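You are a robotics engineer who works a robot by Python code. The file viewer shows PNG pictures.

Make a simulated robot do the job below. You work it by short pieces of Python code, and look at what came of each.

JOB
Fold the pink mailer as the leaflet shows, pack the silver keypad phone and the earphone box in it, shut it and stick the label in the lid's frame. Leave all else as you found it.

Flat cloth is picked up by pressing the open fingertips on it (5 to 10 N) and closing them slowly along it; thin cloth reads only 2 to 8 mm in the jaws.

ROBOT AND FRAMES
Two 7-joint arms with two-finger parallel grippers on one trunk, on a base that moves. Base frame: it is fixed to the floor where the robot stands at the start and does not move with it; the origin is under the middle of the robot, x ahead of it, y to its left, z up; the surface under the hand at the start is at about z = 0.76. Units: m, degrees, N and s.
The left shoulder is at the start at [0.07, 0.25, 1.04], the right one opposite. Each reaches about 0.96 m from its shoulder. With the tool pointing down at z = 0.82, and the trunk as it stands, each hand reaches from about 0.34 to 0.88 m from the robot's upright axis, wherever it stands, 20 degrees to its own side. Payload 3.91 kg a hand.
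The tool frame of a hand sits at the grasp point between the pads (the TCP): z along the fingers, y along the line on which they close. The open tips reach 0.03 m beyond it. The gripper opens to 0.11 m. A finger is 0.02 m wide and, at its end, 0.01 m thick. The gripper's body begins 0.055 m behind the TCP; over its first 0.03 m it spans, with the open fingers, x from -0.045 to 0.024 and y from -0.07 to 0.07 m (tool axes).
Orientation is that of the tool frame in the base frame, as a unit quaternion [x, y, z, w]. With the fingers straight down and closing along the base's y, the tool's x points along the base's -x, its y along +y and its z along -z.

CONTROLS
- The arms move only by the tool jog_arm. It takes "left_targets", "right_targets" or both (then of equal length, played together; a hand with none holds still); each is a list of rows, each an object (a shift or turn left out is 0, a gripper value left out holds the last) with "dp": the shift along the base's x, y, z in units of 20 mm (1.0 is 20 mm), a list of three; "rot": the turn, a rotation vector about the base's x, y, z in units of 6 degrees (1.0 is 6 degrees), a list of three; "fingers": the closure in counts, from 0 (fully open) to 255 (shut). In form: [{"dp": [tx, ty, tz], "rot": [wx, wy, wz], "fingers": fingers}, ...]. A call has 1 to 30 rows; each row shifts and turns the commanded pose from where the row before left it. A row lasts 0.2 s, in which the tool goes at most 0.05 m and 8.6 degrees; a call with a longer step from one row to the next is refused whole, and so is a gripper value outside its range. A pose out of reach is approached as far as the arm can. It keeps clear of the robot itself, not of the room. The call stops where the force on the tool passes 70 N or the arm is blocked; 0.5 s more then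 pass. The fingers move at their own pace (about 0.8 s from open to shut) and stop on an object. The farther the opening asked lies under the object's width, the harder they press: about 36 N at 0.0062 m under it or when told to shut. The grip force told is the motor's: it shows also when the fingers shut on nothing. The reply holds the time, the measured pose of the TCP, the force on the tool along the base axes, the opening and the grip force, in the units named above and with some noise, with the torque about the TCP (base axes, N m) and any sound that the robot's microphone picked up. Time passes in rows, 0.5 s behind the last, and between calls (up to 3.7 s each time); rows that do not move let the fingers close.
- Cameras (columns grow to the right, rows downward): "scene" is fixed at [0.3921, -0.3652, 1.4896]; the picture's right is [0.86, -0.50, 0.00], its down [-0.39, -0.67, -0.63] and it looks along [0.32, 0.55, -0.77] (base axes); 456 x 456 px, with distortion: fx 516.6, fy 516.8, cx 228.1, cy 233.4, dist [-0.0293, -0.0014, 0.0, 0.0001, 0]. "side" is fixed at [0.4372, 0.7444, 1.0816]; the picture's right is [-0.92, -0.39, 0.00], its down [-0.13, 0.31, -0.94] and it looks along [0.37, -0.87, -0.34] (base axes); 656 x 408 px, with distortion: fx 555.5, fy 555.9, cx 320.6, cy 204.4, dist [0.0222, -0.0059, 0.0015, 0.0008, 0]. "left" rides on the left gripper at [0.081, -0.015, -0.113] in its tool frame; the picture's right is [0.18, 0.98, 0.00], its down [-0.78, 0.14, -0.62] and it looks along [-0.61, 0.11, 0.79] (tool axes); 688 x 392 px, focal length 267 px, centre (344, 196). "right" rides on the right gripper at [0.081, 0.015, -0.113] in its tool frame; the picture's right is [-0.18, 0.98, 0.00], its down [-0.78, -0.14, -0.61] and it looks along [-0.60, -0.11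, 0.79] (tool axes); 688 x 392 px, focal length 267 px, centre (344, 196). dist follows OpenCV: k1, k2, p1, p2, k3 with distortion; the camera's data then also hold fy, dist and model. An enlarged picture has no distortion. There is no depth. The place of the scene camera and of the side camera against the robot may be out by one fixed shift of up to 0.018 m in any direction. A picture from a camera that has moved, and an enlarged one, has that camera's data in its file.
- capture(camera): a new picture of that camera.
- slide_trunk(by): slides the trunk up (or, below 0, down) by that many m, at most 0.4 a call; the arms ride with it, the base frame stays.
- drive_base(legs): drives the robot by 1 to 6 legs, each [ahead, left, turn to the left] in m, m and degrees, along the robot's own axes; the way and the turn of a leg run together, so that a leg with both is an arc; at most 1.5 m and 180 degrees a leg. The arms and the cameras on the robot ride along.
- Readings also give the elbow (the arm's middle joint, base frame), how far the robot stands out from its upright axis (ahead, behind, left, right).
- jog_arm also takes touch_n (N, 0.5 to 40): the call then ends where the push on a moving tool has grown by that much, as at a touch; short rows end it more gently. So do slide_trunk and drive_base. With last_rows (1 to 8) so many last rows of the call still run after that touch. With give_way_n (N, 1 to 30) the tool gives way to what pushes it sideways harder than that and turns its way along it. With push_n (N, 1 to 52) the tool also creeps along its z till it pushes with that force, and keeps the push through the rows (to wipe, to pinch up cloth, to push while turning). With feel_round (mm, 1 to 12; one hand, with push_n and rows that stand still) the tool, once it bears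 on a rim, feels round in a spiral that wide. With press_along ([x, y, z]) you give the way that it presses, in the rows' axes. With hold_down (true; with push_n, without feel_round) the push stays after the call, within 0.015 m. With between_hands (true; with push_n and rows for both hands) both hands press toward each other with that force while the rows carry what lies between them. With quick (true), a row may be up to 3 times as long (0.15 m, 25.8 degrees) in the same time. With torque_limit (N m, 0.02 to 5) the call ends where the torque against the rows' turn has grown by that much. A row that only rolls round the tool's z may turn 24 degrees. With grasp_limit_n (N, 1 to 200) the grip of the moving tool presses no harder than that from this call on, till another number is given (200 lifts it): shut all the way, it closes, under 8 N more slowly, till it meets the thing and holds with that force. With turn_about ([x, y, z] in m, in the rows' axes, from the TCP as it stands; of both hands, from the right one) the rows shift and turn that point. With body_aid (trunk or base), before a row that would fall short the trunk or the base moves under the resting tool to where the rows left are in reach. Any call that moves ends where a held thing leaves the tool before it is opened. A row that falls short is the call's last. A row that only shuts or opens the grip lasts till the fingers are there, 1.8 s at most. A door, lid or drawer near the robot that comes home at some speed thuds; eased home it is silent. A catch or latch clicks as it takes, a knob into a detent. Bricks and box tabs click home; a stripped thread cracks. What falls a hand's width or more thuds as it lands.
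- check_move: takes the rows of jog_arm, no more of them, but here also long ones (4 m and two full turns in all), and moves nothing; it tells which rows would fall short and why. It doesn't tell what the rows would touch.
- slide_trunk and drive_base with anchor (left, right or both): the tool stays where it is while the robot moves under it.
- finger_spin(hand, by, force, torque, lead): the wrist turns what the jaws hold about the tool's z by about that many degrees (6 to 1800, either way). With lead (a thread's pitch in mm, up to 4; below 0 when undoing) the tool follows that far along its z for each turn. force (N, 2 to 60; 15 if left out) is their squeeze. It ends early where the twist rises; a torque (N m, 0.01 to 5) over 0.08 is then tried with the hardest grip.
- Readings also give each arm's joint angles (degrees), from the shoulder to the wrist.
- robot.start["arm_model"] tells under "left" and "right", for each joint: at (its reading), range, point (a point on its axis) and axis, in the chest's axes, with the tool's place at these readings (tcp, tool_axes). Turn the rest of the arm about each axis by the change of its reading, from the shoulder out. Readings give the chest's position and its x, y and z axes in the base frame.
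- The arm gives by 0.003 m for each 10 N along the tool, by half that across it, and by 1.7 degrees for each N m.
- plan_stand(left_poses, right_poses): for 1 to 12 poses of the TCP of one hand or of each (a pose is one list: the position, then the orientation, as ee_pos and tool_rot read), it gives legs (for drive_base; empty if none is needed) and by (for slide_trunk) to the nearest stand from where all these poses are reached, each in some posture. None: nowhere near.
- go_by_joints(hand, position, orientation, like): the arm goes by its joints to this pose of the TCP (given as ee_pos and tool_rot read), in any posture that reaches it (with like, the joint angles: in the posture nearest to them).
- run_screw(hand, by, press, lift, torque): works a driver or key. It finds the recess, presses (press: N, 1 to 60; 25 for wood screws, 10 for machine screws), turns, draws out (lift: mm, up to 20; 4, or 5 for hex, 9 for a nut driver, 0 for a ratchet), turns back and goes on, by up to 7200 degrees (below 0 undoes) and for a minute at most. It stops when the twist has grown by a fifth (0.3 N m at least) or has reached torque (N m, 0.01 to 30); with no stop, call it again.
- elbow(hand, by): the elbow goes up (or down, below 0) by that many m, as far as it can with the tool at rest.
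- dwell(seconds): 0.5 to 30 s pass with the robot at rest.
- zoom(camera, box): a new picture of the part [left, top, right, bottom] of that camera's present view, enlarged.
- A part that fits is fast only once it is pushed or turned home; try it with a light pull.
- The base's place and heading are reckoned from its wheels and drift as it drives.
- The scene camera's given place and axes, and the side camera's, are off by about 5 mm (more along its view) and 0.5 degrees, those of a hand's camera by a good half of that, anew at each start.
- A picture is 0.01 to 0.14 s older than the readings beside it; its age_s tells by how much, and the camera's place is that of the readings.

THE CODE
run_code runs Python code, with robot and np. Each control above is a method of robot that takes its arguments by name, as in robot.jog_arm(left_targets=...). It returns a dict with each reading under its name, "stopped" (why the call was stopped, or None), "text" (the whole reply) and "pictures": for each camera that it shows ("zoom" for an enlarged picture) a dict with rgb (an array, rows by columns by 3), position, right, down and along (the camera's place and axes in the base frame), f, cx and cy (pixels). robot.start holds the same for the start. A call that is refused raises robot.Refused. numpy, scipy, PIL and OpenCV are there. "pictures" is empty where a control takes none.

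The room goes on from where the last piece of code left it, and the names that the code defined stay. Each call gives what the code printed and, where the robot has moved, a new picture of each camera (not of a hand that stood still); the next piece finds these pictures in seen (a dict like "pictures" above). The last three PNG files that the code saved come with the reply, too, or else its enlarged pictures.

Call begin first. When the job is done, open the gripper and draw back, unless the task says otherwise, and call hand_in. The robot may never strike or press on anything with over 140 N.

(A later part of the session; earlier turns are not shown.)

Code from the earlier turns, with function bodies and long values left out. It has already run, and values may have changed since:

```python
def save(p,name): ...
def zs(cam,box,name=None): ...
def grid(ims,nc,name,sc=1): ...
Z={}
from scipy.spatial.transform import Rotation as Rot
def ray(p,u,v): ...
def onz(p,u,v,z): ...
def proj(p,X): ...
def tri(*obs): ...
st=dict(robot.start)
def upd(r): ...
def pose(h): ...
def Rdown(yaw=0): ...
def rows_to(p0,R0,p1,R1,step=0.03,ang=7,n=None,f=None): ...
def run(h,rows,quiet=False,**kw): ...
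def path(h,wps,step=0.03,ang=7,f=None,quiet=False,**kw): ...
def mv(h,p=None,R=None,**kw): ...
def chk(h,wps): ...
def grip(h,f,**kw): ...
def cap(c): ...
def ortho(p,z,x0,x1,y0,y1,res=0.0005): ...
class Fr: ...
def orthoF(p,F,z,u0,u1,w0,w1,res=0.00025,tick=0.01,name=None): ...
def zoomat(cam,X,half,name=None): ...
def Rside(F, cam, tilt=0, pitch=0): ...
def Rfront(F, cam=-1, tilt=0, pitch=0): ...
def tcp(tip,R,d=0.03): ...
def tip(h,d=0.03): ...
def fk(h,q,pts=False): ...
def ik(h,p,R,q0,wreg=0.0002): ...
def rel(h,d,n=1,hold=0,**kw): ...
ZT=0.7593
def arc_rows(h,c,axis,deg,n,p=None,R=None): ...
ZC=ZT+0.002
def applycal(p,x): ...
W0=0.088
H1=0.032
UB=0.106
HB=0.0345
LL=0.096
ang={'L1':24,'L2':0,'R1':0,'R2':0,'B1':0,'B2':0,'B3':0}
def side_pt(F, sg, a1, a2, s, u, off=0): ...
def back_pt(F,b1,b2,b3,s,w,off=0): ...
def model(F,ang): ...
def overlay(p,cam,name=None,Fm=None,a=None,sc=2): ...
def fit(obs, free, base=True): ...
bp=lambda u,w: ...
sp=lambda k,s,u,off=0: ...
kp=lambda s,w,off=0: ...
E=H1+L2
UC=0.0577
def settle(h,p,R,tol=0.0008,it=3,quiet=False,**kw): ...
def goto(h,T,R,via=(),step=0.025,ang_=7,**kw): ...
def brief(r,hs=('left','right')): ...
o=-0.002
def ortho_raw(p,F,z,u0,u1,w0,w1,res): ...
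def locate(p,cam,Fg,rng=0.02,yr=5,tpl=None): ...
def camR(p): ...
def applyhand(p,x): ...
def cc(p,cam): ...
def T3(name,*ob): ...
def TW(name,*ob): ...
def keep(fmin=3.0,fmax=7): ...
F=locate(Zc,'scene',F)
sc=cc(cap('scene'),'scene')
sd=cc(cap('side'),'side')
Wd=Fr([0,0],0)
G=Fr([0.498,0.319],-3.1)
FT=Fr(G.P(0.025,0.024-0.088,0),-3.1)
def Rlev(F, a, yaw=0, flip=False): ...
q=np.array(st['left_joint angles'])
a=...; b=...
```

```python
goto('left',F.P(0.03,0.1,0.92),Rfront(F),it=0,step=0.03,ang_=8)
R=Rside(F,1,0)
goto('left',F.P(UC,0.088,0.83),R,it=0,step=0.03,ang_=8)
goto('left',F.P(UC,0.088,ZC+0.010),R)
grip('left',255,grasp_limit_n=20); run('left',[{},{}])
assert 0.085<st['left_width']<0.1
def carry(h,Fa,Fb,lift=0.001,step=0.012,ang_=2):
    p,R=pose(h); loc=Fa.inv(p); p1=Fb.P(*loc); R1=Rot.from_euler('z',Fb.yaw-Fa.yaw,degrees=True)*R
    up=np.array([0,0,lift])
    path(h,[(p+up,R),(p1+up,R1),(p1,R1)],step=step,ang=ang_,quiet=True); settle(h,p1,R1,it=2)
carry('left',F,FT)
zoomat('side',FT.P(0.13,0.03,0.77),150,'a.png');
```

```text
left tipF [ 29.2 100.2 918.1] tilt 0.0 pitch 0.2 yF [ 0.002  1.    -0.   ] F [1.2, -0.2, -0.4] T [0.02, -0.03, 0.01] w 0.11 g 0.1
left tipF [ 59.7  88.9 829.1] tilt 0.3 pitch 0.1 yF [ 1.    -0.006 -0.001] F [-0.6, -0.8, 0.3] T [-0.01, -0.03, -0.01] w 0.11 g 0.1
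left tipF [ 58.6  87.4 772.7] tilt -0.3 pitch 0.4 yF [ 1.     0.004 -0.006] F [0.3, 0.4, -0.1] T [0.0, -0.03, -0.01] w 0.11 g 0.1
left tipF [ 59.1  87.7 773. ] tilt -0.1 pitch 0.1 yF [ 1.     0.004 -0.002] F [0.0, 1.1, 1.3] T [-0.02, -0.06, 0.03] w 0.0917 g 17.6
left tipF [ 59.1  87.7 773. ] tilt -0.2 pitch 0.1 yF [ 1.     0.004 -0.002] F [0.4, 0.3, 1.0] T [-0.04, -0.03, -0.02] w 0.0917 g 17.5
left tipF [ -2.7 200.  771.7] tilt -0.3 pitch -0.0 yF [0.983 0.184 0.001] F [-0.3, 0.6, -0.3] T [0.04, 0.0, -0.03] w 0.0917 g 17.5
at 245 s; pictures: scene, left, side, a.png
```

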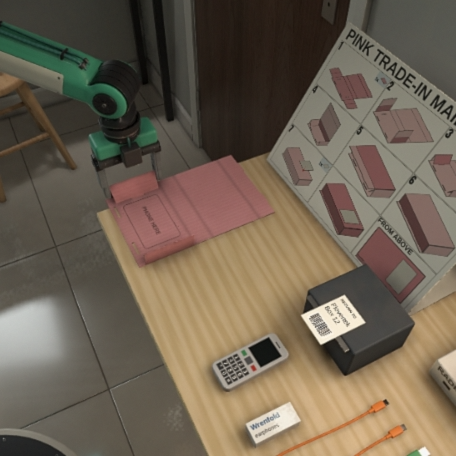

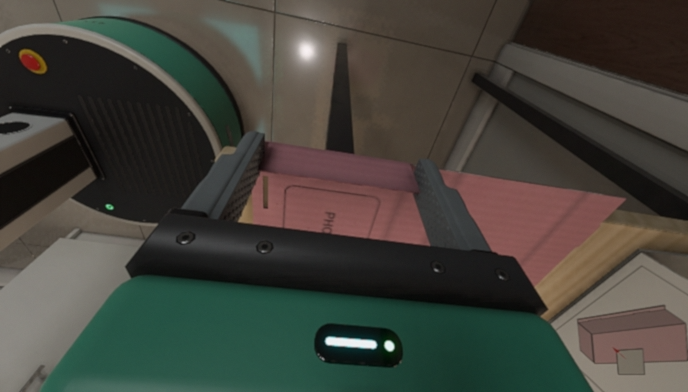

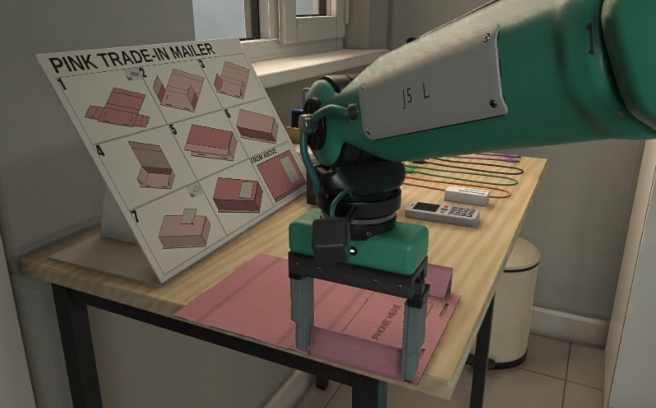

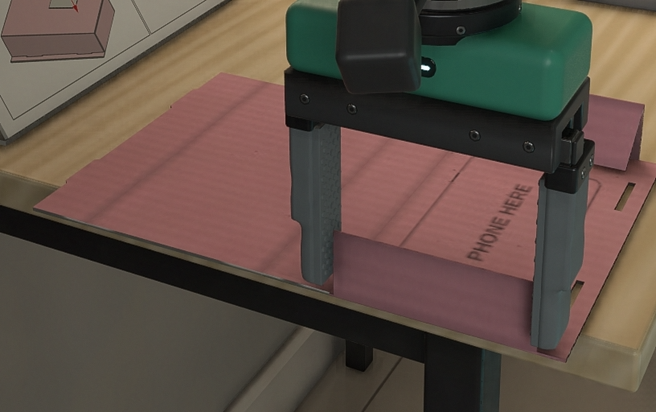

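```python
grip('left',0); F=FT
goto('left',F.P(UC,0.088,0.86),Rside(F,1,0),it=0)
Rv=Rside(F,1,-20); Tv=F.P(UC,0.0,0.88)
goto('left',Tv,Rv)
Zc=zoomat('scene',F.P(UC,0.0,0.78),75); F=locate(Zc,'scene',F)
H0=zoomat('left',F.P(UC,0,ZC),170); Fh0=locate(H0,'left',F,tpl='scene')
mv('right',[0.40,-0.36,1.05])
goto('left',F.P(-0.03,0.03,0.95),Rside(F,1,0),it=0)
r=upd(robot.drive_base(legs=[[0.11,0.05,0]])); print(r['text'])
```

```text
left tipF [ -1.5 199.4 773.4] tilt -0.2 pitch 0.1 yF [ 0.983  0.184 -0.002] F [-0.4, -0.1, -0.1] T [-0.01, 0.0, -0.01] w 0.1097 g 0.1
left tipF [ 59.1  88.3 859.4] tilt -0.2 pitch 0.1 yF [ 1.     0.    -0.002] F [-0.3, 0.5, 0.3] T [0.0, 0.03, 0.0] w 0.1097 g 0.1
left tipF [ 57.6   1.6 880.9] tilt -20.0 pitch -0.1 yF [ 1.    -0.001  0.002] F [0.3, -0.4, 0.0] T [-0.02, -0.01, 0.0] w 0.1097 g 0.0
locate scene score 0.95 d [ 1.2 -1.6] yaw -3.1
locate left score 0.92 d [ 1.6 -1.2] yaw -3.3
right tipF [ -86.7 -617.3 1021.3] tilt 0.0 pitch 0.0 yF [-0.054  0.999  0.   ] F [1.1, -0.2, -0.1] T [0.0, -0.03, -0.03] w 0.1099 g 0.1
left tipF [-29.2  30.5 950.2] tilt -0.0 pitch -0.2 yF [ 1.    -0.002  0.003] F [-0.5, -0.8, 1.0] T [-0.03, -0.02, 0.02] w 0.1097 g 0.1
t: 254.2
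left_ee_pos: [0.6031, 0.3338, 0.9798]
left_tool_rot: [0.727, 0.687, 0.001, -0.001]
left_contact_force: [0.9, -0.3, -0.9]
left_torque: [0.0, -0.01, -0.04]
left_width: 0.1097
left_gripper_force: 0.0
left_joint angles: [78.5, 60.7, -82.3, 119.7, 83.7, -90.7, -34.6]
left_elbow: [0.3882, 0.6387, 1.1681]
right_ee_pos: [0.5101, -0.3075, 1.05]
right_tool_rot: [0.0, 1.0, 0.0, -0.001]
right_contact_force: [-0.2, 0.4, -0.8]
right_torque: [0.01, 0.0, 0.01]
right_width: 0.1099
right_gripper_force: 0.1
right_joint angles: [68.9, 78.6, -60.8, 132.6, -87.2, 99.0, -126.8]
right_elbow: [0.2703, -0.5923, 1.1839]
trunk travel left (down, up): [-0.644, 0.296]
robot x, y, heading: [0.1114, 0.0521, -0.0]
stands out: [0.564, 0.29, 0.663, 0.716]
chest position: [0.1144, 0.0493, 1.2091]
chest axes: [[1.0, -0.0012, -0.0039], [0.0012, 1.0, -0.0001], [0.0039, 0.0001, 1.0]]
at 254 s; pictures: scene, right, left, side, 443_zoom.png, 445_zoom.png
```

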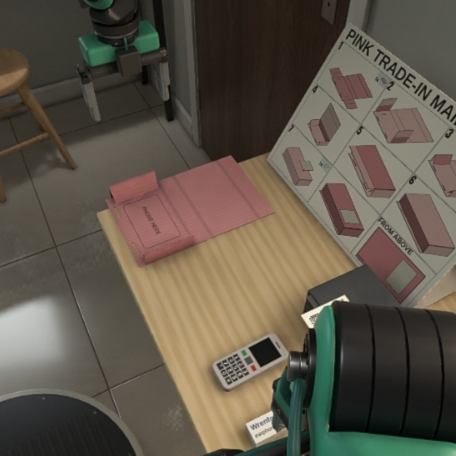

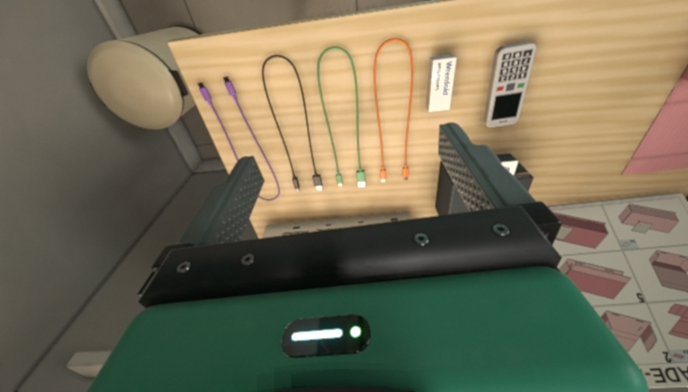

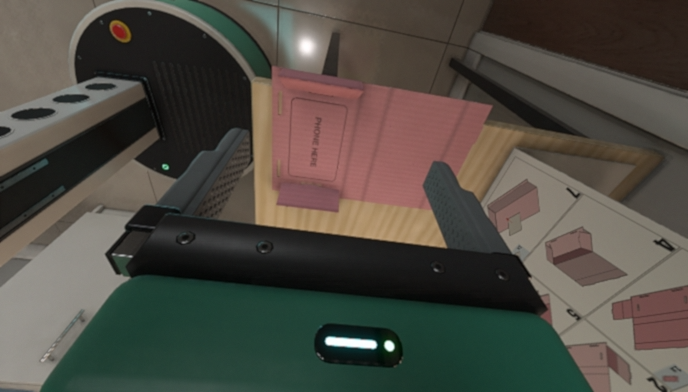

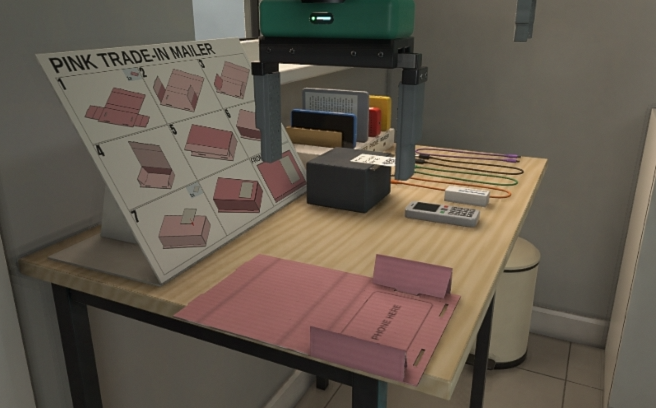

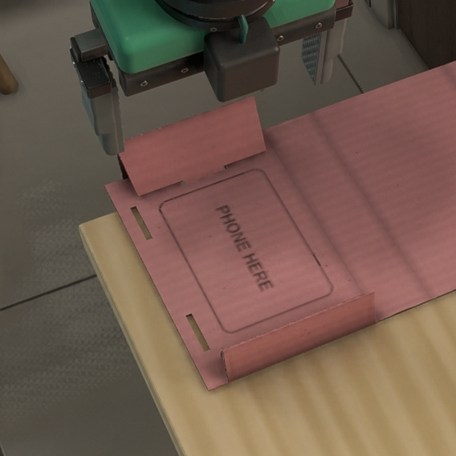

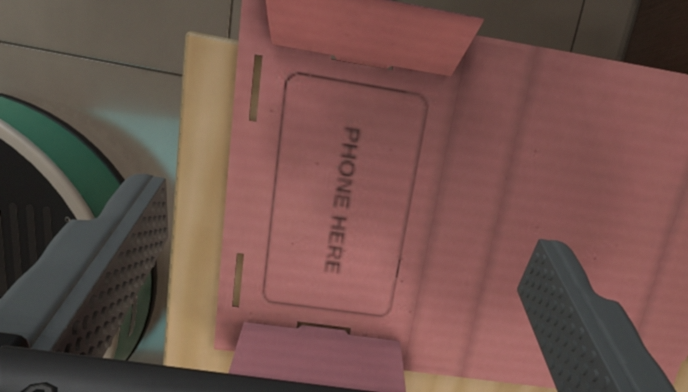

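```python
mv('right',[0.50,-0.40,1.06])
r=upd(robot.slide_trunk(by=-0.08)); print(st['chest position'])
goto('left',Tv,Rv)
H1_=zoomat('left',F.P(UC,0,ZC),170); Fh1=locate(H1_,'left',F,tpl='scene')
Zc=zoomat('scene',F.P(UC,0.0,0.78),75); locate(Zc,'scene',F); print(Zc['position'],Z['sc']['position'])
print(st['left_joint angles'])
for flip in (False,True):
    wps=[(tcp(F.P(0.15,0.2,0.90),Rside(F,1,0)),Rside(F,1,0))]
    for a,s_,b in ((0,HB+LL+0.022,(0,0,0)),(70,HB+LL+0.022,(0,0,70)),(135,HB+LL+0.022,(0,0,135))):
        R=Rlev(F,a,flip=flip); T=back_pt(F,*b,s_,0.07); wps.append((tcp(T,R),R))
    chk('left',wps)
```

```text
right tipF [  13.2 -653.4 1030.3] tilt -0.1 pitch 0.0 yF [-0.054  0.999  0.002] F [-0.1, 0.1, -0.8] T [-0.01, 0.03, 0.02] w 0.1099 g 0.0
[0.1113, 0.0489, 1.1286]
left tipF [ 56.2   1.5 879.6] tilt -20.0 pitch 0.1 yF [1.    0.008 0.   ] F [-0.5, 0.1, 0.7] T [-0.02, 0.0, 0.0] w 0.1097 g 0.0
locate left score 0.91 d [ 0.4 -2. ] yaw -3.7
locate scene score 0.94 d [0. 0.] yaw -2.9
[ 0.3921 -0.3652  1.4896] [ 0.3921 -0.3652  1.4896]
[92.1, 39.3, -99.6, 121.5, 83.3, -101.7, -10.4]
left hand would fall short: row 2, 3, 4 (row 2: joint 7 at its end (1 is at the shoulder); short by 0.029 m and 16.0 degrees; another posture of the arm reaches the last pose; with body_aid the robot looks for a place from which the rows are in reach)
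every row is in reach
at 261 s; pictures: scene, right, left, side, 457_zoom.png, 459_zoom.png
```

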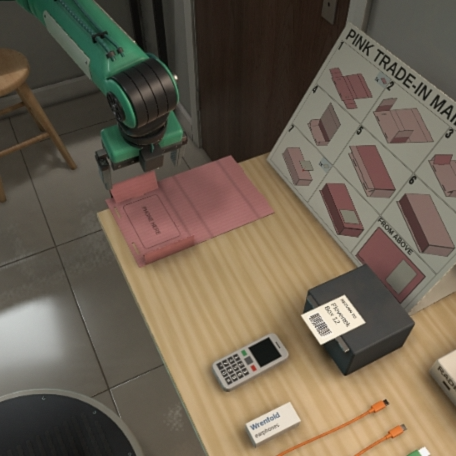

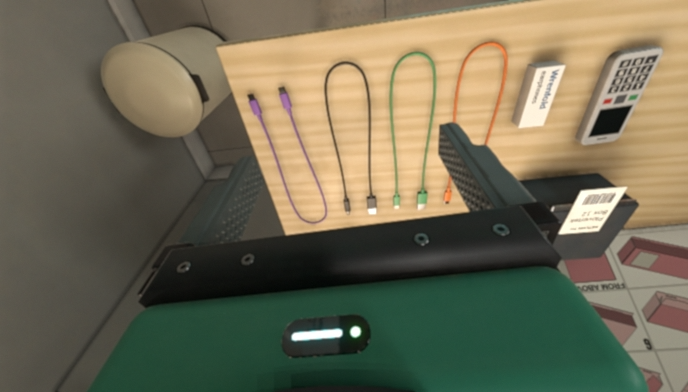

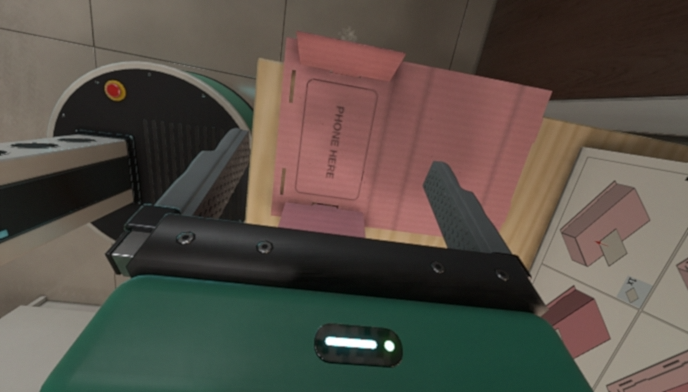

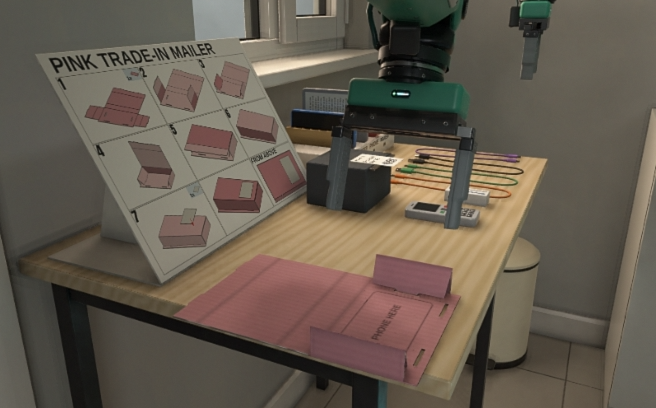

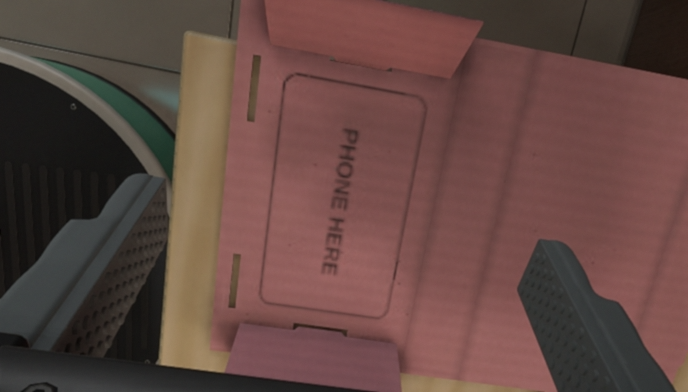

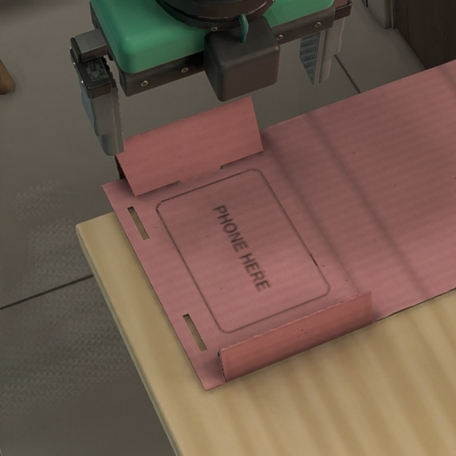

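```python
F=Fr(F.P(0.0003,-0.0015,0),-3.3)
def briefL(h='left'):
    p,R=pose(h); Mx=R.as_matrix(); x=Mx[:,0]
    print(h,'tipF',(F.inv(tip(h))*1000-[0,0,ZC*1000]).round(1),'z',np.array([Mx[:,2]@F.U,Mx[:,2]@F.W,Mx[2,2]]).round(3),'a %.1f'%np.degrees(np.arctan2(-x[2],-x@F.U)),'F',st[h+'_contact_force'],'T',st[h+'_torque'],'w',st[h+'_width'],'g',st[h+'_gripper_force'],st[h+'_joint angles'],st[h+'_elbow'])
def fopen(w): return int(round(255*(1-w/0.11)))
goto('left',F.P(0.15,0.2,0.90),Rside(F,1,0),it=0)
R=Rlev(F,0,flip=True); S3=UB+HB+LL
grip('left',fopen(0.03),quiet=True)
goto('left',F.P(S3+0.023,0.17,0.84),R,it=0,quiet=True); briefL()
goto('left',F.P(S3+0.023,0.105,ZC-0.0005),R,quiet=True); briefL()
zoomat('left',F.P(S3,0.088,ZC),200,'a.png'); zoomat('scene',F.P(S3,0.088,ZC),50,'b.png');
```

```text
left tipF [151.1 199.4 899.3] tilt -0.0 pitch -0.2 yF [ 1.    -0.006  0.003] F [0.0, 0.1, -0.1] T [-0.04, -0.01, -0.02] w 0.1097 g 0.1
left tipF [260.  173.6  79.8] z [-0.002 -1.    -0.003] a -0.0 F [0.1, 0.6, 0.6] T [-0.02, 0.02, -0.03] w 0.0299 g 0.1 [57.9, 36.7, -58.4, 26.3, 153.1, -106.6, -18.9] [0.465, 0.5236, 0.9641]
left tipF [259.3 104.8   0.1] z [-0.002 -1.     0.002] a -0.3 F [-0.2, -0.2, -0.4] T [-0.04, 0.03, 0.01] w 0.0299 g 0.0 [52.5, 28.1, -52.0, 21.2, 145.1, -104.0, -24.6] [0.4748, 0.4755, 0.925]
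at 276 s; pictures: scene, left, side, a.png, b.png
```

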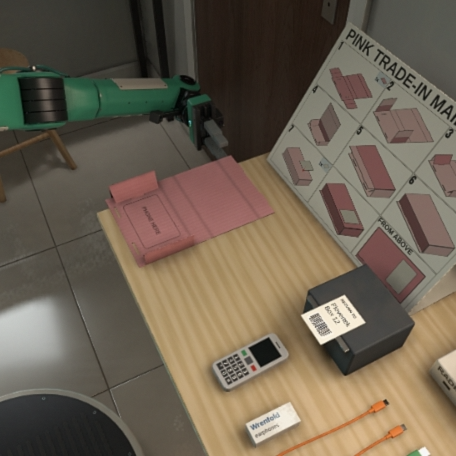

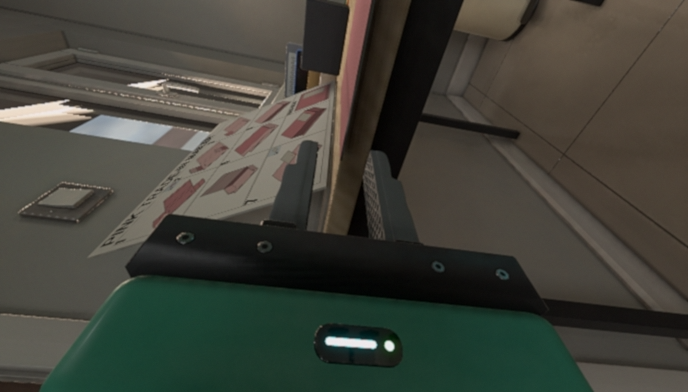

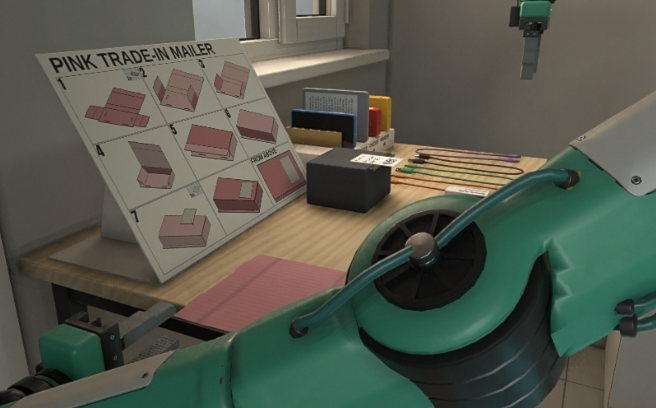

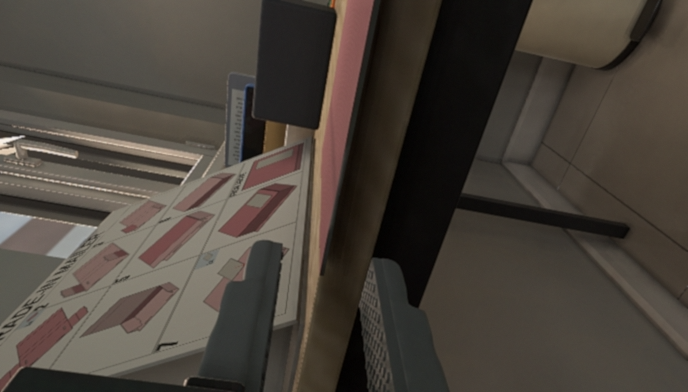

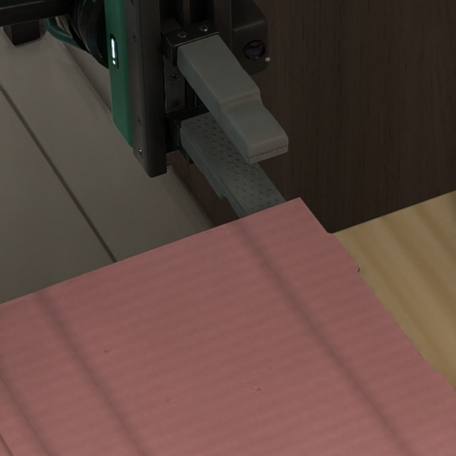

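```python
T=F.P(S3+0.023,0.0715,ZC-0.0005)
r=mv('left',tcp(T,R),R,step=0.004,touch_n=4,quiet=True); briefL()
assert not r['stopped']
settle('left',tcp(T,R),R,quiet=True,it=2); briefL()
grip('left',255,grasp_limit_n=30,quiet=True); run('left',[{},{}],quiet=True); briefL()
zoomat('scene',F.P(S3,0.088,ZC),50,'b.png')
C3=F.P(S3,0.07,ZC)
run('left',arc_rows('left',C3,-F.W,45,14)+[{},{}],quiet=True); briefL()
zoomat('scene',F.P(S3-0.03,0.02,ZC),75,'a.png');
```

```text
left tipF [258.8  71.   -0.9] z [ 0.005 -1.    -0.003] a 0.2 F [-1.0, -0.1, 0.5] T [0.01, -0.04, 0.03] w 0.0299 g 0.1 [48.6, 30.0, -50.2, 32.6, 145.1, -96.3, -21.8] [0.4543, 0.4886, 0.9058]
left tipF [259.2  71.8  -0.3] z [ 0.005 -1.     0.003] a -0.1 F [0.3, -0.5, -0.5] T [0.01, 0.02, 0.0] w 0.0299 g 0.2 [48.7, 29.7, -50.0, 31.6, 145.1, -97.1, -21.8] [0.4543, 0.4849, 0.9063]
left tipF [258.   72.8  -0.2] z [ 0.004 -1.     0.   ] a -0.2 F [-1.0, 0.8, 0.8] T [-0.06, -0.02, -0.04] w 0.0009 g 35.6 [48.8, 29.8, -50.1, 31.6, 144.9, -97.0, -21.7] [0.4543, 0.4849, 0.9063]
left tipF [253.   71.4  15.8] z [ 0.006 -1.     0.006] a 44.6 F [-1.3, 1.1, 5.2] T [-0.15, 0.25, -0.02] w 0.0009 g 36.1 [45.1, 31.0, -41.0, 38.5, 139.2, -96.0, -61.6] [0.4371, 0.494, 0.8945]
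at 286 s; pictures: scene, left, side, b.png, a.png
```

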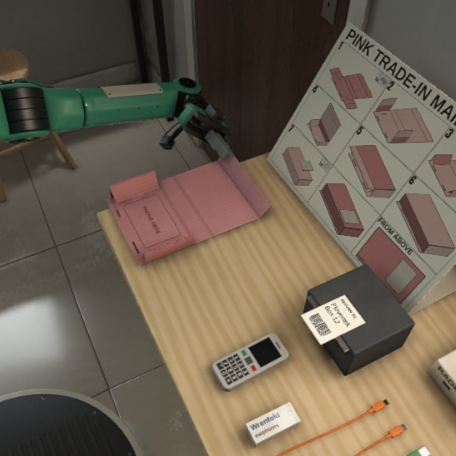

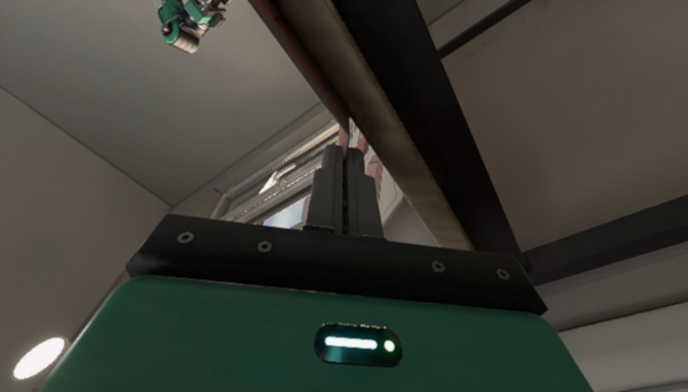

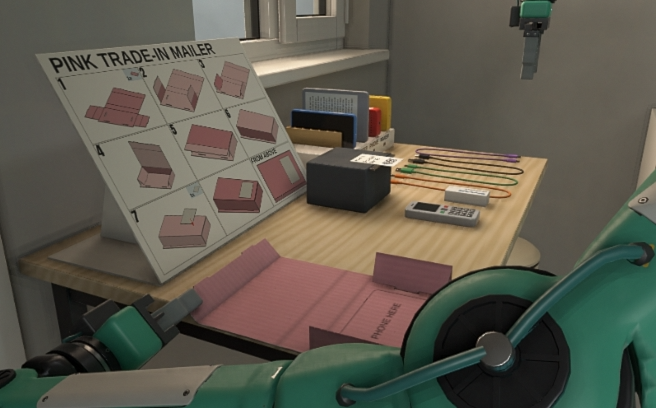

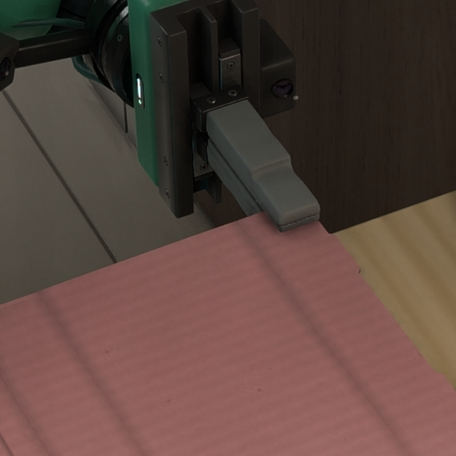

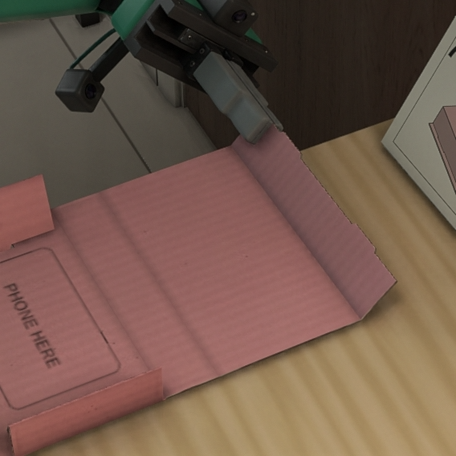

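```python
rel('left',[0,0,0.0012],hold=1,quiet=True); C3=F.P(S3,0.07,ZC+0.0012)
run('left',arc_rows('left',C3,-F.W,45,14)+[{},{}],quiet=True); briefL()
a=zoomat('scene',F.P(S3-0.03,0.02,ZC),75)
if st['left_contact_force'][2]>4: rel('left',[0,0,0.001],hold=1,quiet=True); C3=C3+[0,0,0.001]
run('left',arc_rows('left',C3,-F.W,30,10)+[{},{}],quiet=True); briefL()
b=zoomat('scene',F.P(S3-0.03,0.02,ZC),75); grid([a['rgb'],b['rgb']],2,'a.png')
zoomat('side',F.P(S3,0.06,ZC+0.01),70,'b.png');
```

```text
left tipF [236.9  72.3  24. ] z [-0.001 -1.     0.007] a 89.8 F [0.4, 1.0, 4.5] T [-0.08, 0.11, -0.05] w 0.0009 g 36.2 [40.8, 32.5, -35.2, 45.8, 136.0, -94.8, -103.4] [0.4175, 0.5061, 0.8823]
left tipF [227.8  73.   21.1] z [-0.004 -1.     0.003] a 120.0 F [-0.8, -0.6, 0.8] T [0.0, 0.1, 0.01] w 0.0009 g 36.0 [38.0, 32.4, -30.6, 48.6, 132.9, -95.3, -131.9] [0.4046, 0.5068, 0.8738]
at 293 s; pictures: scene, left, side, a.png, b.png
```

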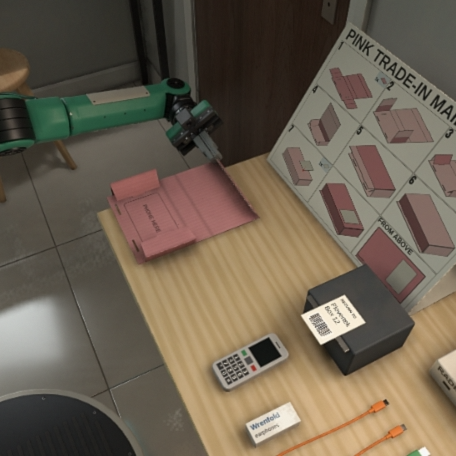

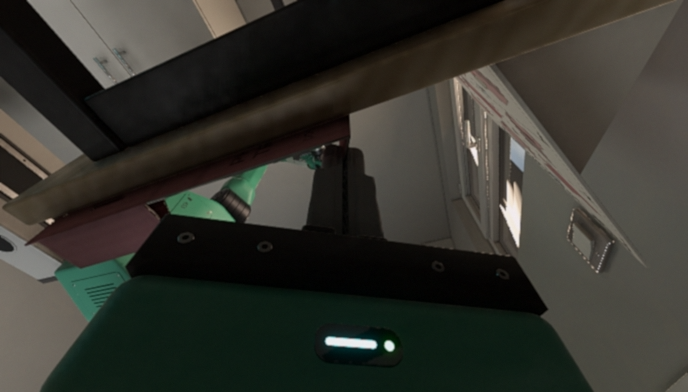

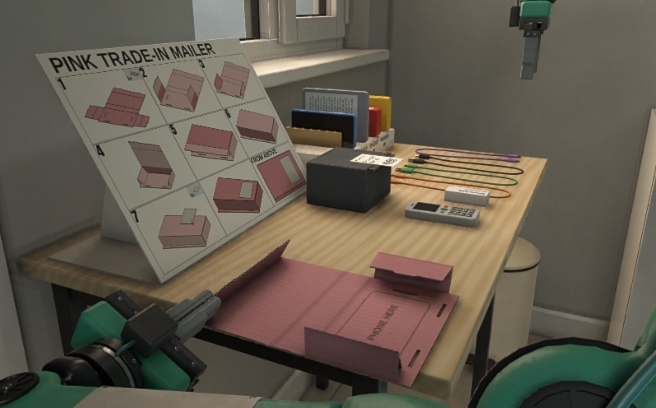

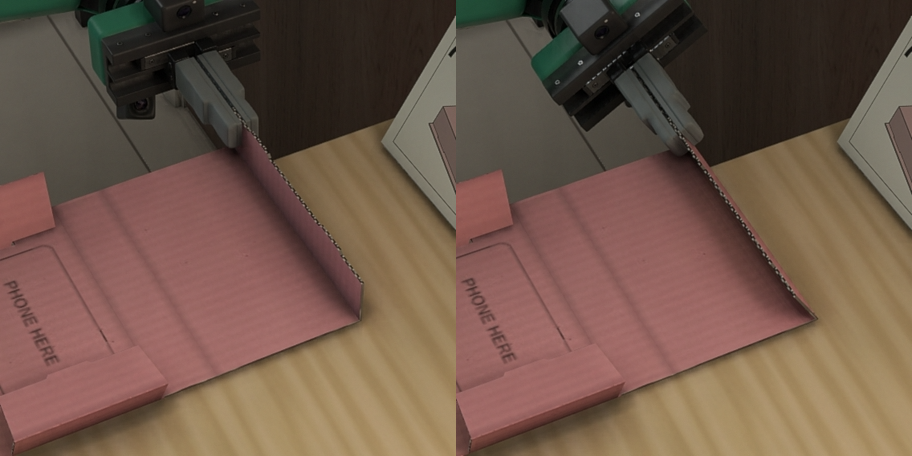

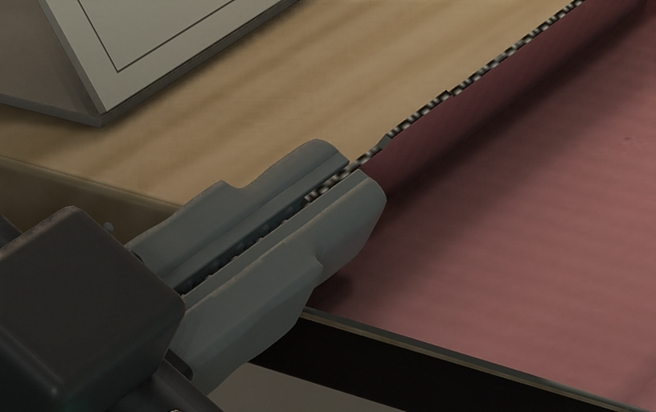

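```python
_run=run
HEARD=[]
def run(h,rows,quiet=False,**kw):
    r=None
    for i in range(0,len(rows),30):
        r=upd(robot.jog_arm(**{h+'_targets':rows[i:i+30]},**kw))
        hs=[l for l in r['text'].split('\n') if 'heard' in l]
        if hs: HEARD.append((r['t'],hs)); print('  SOUND at',r['t'],hs)
        if r['stopped']: break
    if not quiet or r['stopped']: brief(r,(h,))
    return r
run('left',arc_rows('left',C3-[0,0,0.0008],-F.W,17,7)+[{},{}],quiet=True); briefL()
run('left',arc_rows('left',C3-[0,0,0.0008],-F.W,-44,14)+[{},{}],quiet=True); briefL()
grip('left',fopen(0.02),quiet=True)
rel('left',0.06*F.W,n=4,hold=1,quiet=True); briefL()
zoomat('side',F.P(0.057,-0.07,ZC+0.015),55,'a.png'); zoomat('scene',F.P(0.057,0,ZC+0.01),60,'b.png');
Zs=zoomat('side',F.P(0.15,0.0,ZC+0.01),170,'c.png');
```

```text
left tipF [222.3  72.7  17.8] z [-0.005 -1.     0.003] a 136.8 F [0.6, -0.3, 0.9] T [-0.03, 0.11, -0.06] w 0.0009 g 35.9 [36.6, 32.1, -28.6, 49.8, 131.5, -95.4, -148.3] [0.4007, 0.5024, 0.8686]
left tipF [236.4  72.3  23.6] z [-0.002 -1.     0.005] a 92.9 F [-0.6, 0.5, 3.3] T [-0.07, 0.01, 0.0] w 0.0009 g 36.2 [40.6, 32.5, -34.6, 46.2, 135.6, -94.9, -106.2] [0.4163, 0.5055, 0.8826]
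left tipF [237.4 131.9  22.6] z [-0.006 -1.     0.005] a 92.9 F [1.0, 0.3, -1.0] T [-0.01, 0.04, 0.03] w 0.0199 g 0.0 [45.1, 32.7, -33.7, 34.1, 133.9, -104.1, -109.9] [0.4322, 0.5042, 0.9012]
at 300 s; pictures: scene, left, side, a.png, b.png, c.png
```

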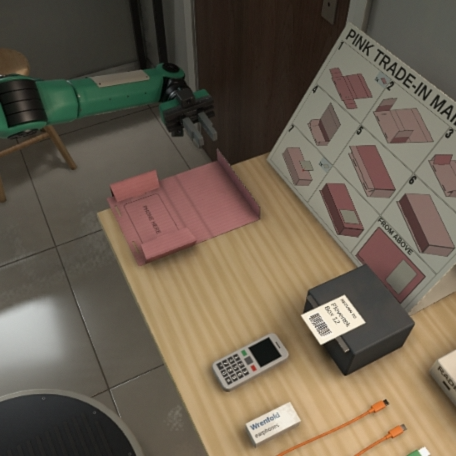

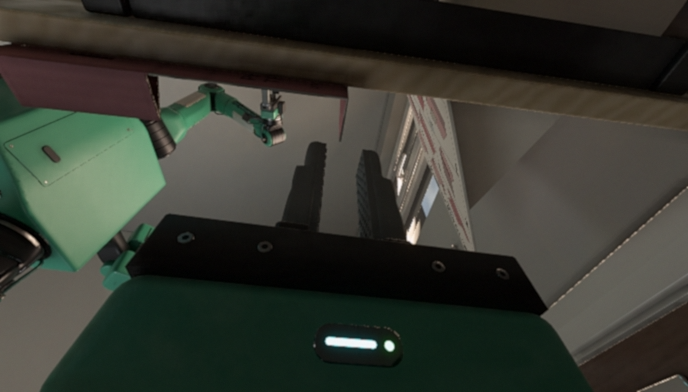

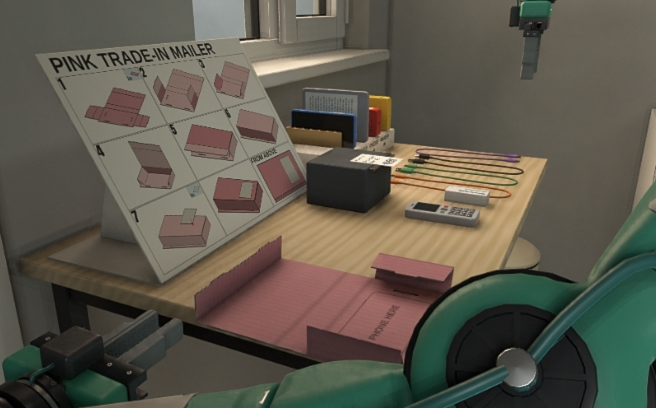

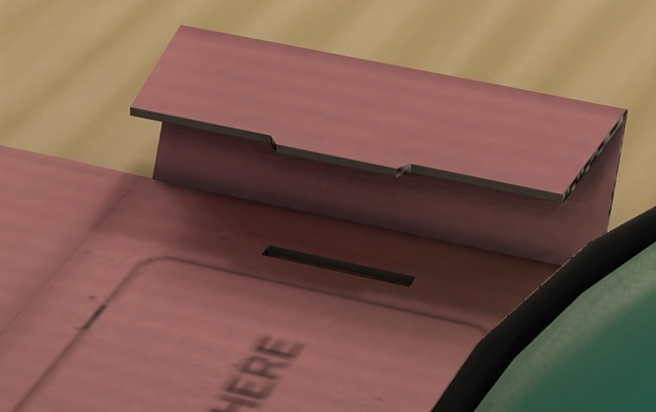

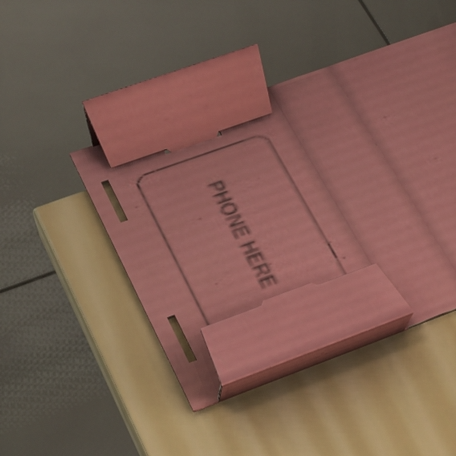

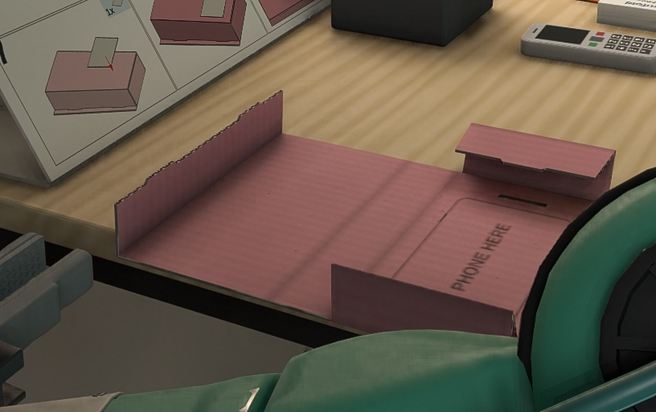

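```python
goto('left',F.P(0.22,0.2,0.87),Rlev(F,90,flip=True),it=0,quiet=True); briefL()
goto('left',F.P(0.10,0.16,0.90),Rside(F,1,0),it=0)
goto('left',F.P(UC,0.0,0.89),Rfront(F),it=0)
goto('left',F.P(UC,0.065,0.815),Rside(F,-1,-5),it=0)
zoomat('left',F.P(UC,0.068,ZC+0.005),90,'a.png'); zoomat('side',F.P(0.012,0.075,ZC+0.012),55,'b.png');
```

```text
left tipF [219.9 200.9 108.8] z [ 0.001 -1.    -0.003] a 90.3 F [0.2, 0.6, -0.4] T [0.01, 0.0, 0.0] w 0.0199 g 0.1 [46.0, 42.3, -32.2, 43.1, 139.4, -106.0, -98.3] [0.4067, 0.5616, 0.9323]
left tipF [ 99.1 157.6 901.9] tilt 0.1 pitch -0.6 yF [1.    0.004 0.01 ] F [-0.2, 0.1, -1.5] T [-0.01, 0.04, 0.01] w 0.0199 g 0.1
left tipF [ 57.2   0.6 888.7] tilt 0.5 pitch -0.0 yF [ 0.004  1.    -0.008] F [-0.7, 0.4, -0.2] T [-0.06, 0.0, 0.0] w 0.0199 g 0.1
left tipF [ 58.7  64.3 813.4] tilt -4.9 pitch 0.1 yF [-1.    -0.004  0.001] F [0.1, -0.4, 0.7] T [0.02, -0.02, -0.02] w 0.0199 g 0.0
at 310 s; pictures: scene, left, side, a.png, b.png
```

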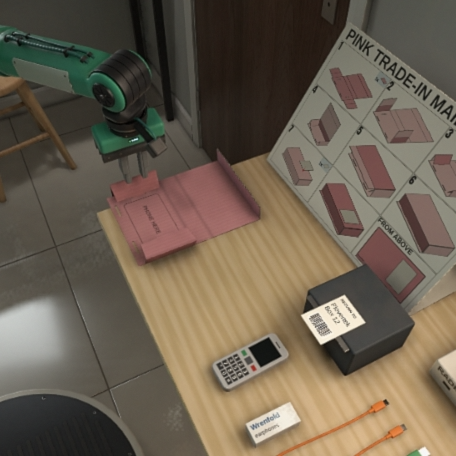

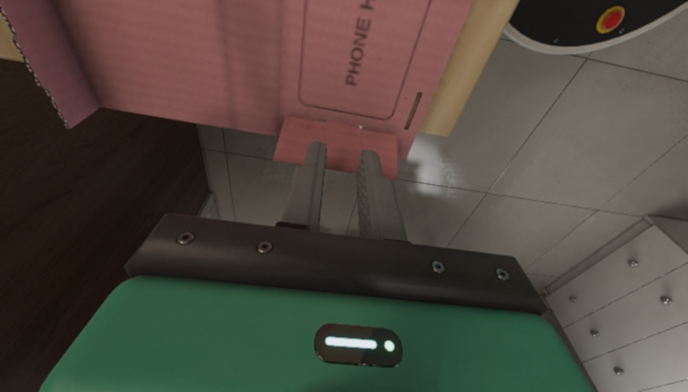

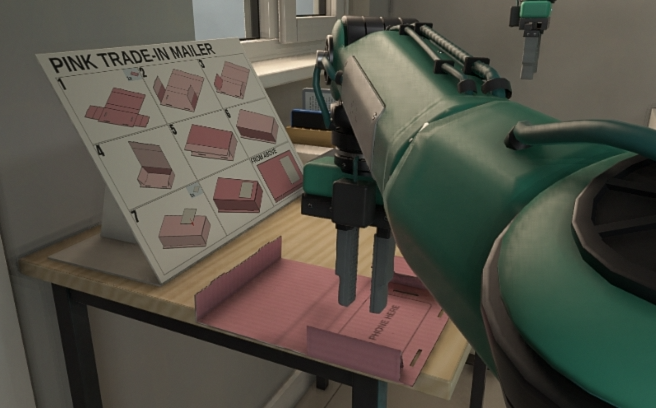

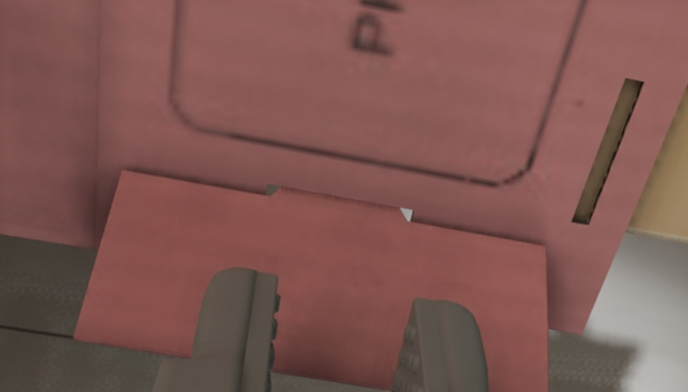

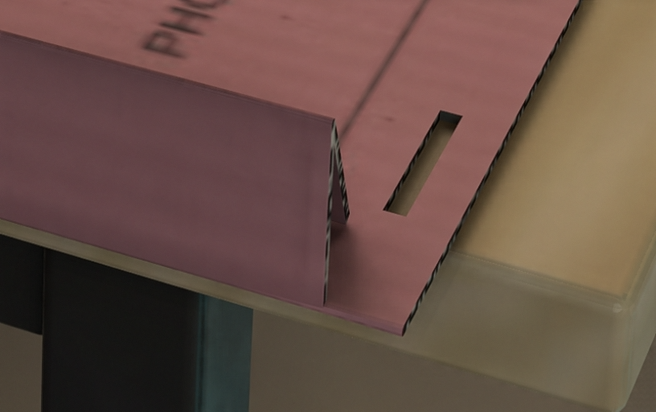

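```python
goto('left',F.P(UC,0.06,0.87),Rside(F,-1,0),it=0); grip('left',0,quiet=True)
goto('left',F.P(UC-0.02,0.10,0.95),Rside(F,-1,25),it=0)
Zc=zoomat('scene',F.P(UC,0.0,0.78),70,'b.png'); F=locate(Zc,'scene',F); F=Fr(F.P(0.0003,-0.0015,0),F.yaw-0.3)
Zs=zoomat('side',F.P(0.057,-0.07,ZC+0.015),70,'a.png')
```

```text
left tipF [ 57.8  62.1 872.7] tilt -0.0 pitch -0.2 yF [-1.     0.002 -0.003] F [-0.1, 0.1, -0.1] T [-0.03, -0.04, 0.01] w 0.0199 g 0.1
left tipF [ 38.1  99.6 949.6] tilt 24.8 pitch 0.1 yF [-1.     0.001  0.002] F [0.4, -0.4, 0.3] T [0.06, 0.02, -0.02] w 0.1098 g 0.1
locate scene score 0.88 d [1.3 4.4] yaw -4.1
at 314 s; pictures: scene, left, side, b.png, a.png
```

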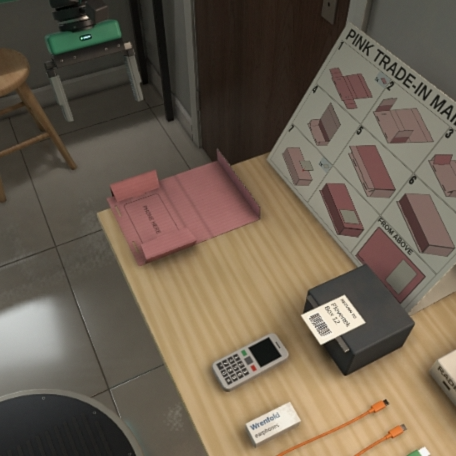

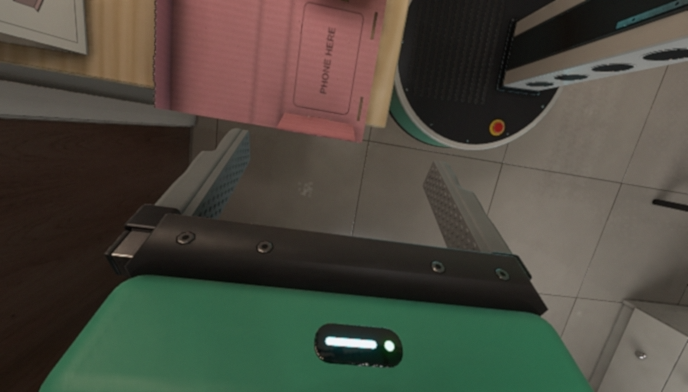

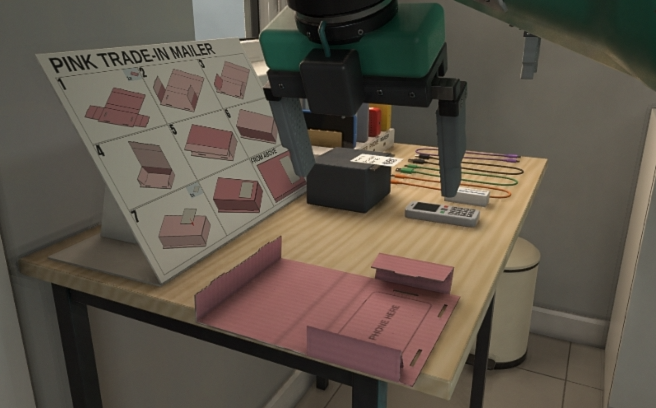

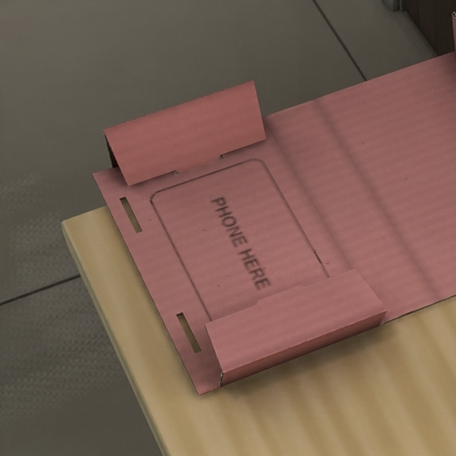

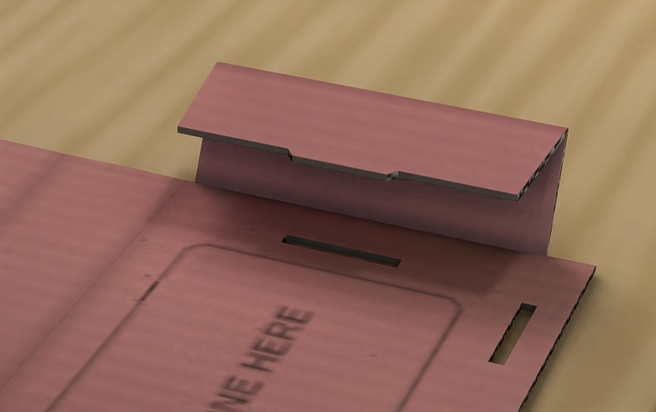

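```python
ang.update(R1=72,R2=110,B3=90)
Fm,a_=fit([(Zs,'side',sp('R',E,.1008,o),178,127),(Zs,'side',sp('R',H1,.1035,o),217,62),(Zs,'side',sp('R',H1,.012,o),567,128),(Zs,'side',sp('R',E,.0148,o),518,195),(Zc,'scene',sp('R',E,.1008,o),352,269),(Zc,'scene',sp('R',E,.0148,o),206,322),(Zc,'scene',sp('R',H1,.012,o),221,374),(Zc,'scene',sp('R',H1,.1035,o),385,312),(Zs,'side',bp(0,-W0),595,265),(Zc,'scene',bp(0,-W0),201,393),(Zc,'scene',bp(0,W0),92,173)],['R1','R2'])
ang.update(a_)
R=Rside(F,-1,-25)
P=side_pt(F,-1,ang['R1'],0,0.020,UC,-0.001); T=P+0.008*R.as_matrix()[:,2]+np.array([0,0,0.0])
print(F.inv(T))
goto('left',F.P(UC,-0.09,0.87),Rside(F,-1,-10),it=0)
goto('left',T-0.04*R.as_matrix()[:,2],R,it=0)
goto('left',T,R); print(st['left_joint angles'],st['left_elbow'])
zoomat('left',T,200,'a.png'); zoomat('side',T,70,'b.png');
```

```text
fit du,dw,dyaw [-0.8069  0.6818  1.0242] {'R1': np.float64(67.0), 'R2': np.float64(121.3)} res 3.8
[ 0.0577 -0.0934  0.7721]
left tipF [ 55.8 -90.3 868.3] tilt -9.7 pitch -0.1 yF [-1.    -0.006 -0.002] F [-0.4, -0.1, -0.4] T [0.02, -0.02, 0.0] w 0.1098 g 0.1
left tipF [  58.2 -103.9  826.6] tilt -20.4 pitch 0.0 yF [-1.     0.01   0.004] F [0.6, -0.3, 0.4] T [-0.01, -0.02, 0.0] w 0.1098 g 0.1
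left tipF [ 57.7 -93.3 771.3] tilt -25.3 pitch 0.2 yF [-1.     0.004  0.007] F [0.6, -0.3, -0.3] T [0.01, 0.01, 0.0] w 0.1098 g 0.2
[68.6, 22.2, -91.5, 109.2, 65.2, -112.7, 172.6] [0.5335, 0.4316, 0.9968]
at 320 s; pictures: scene, left, side, a.png, b.png
```

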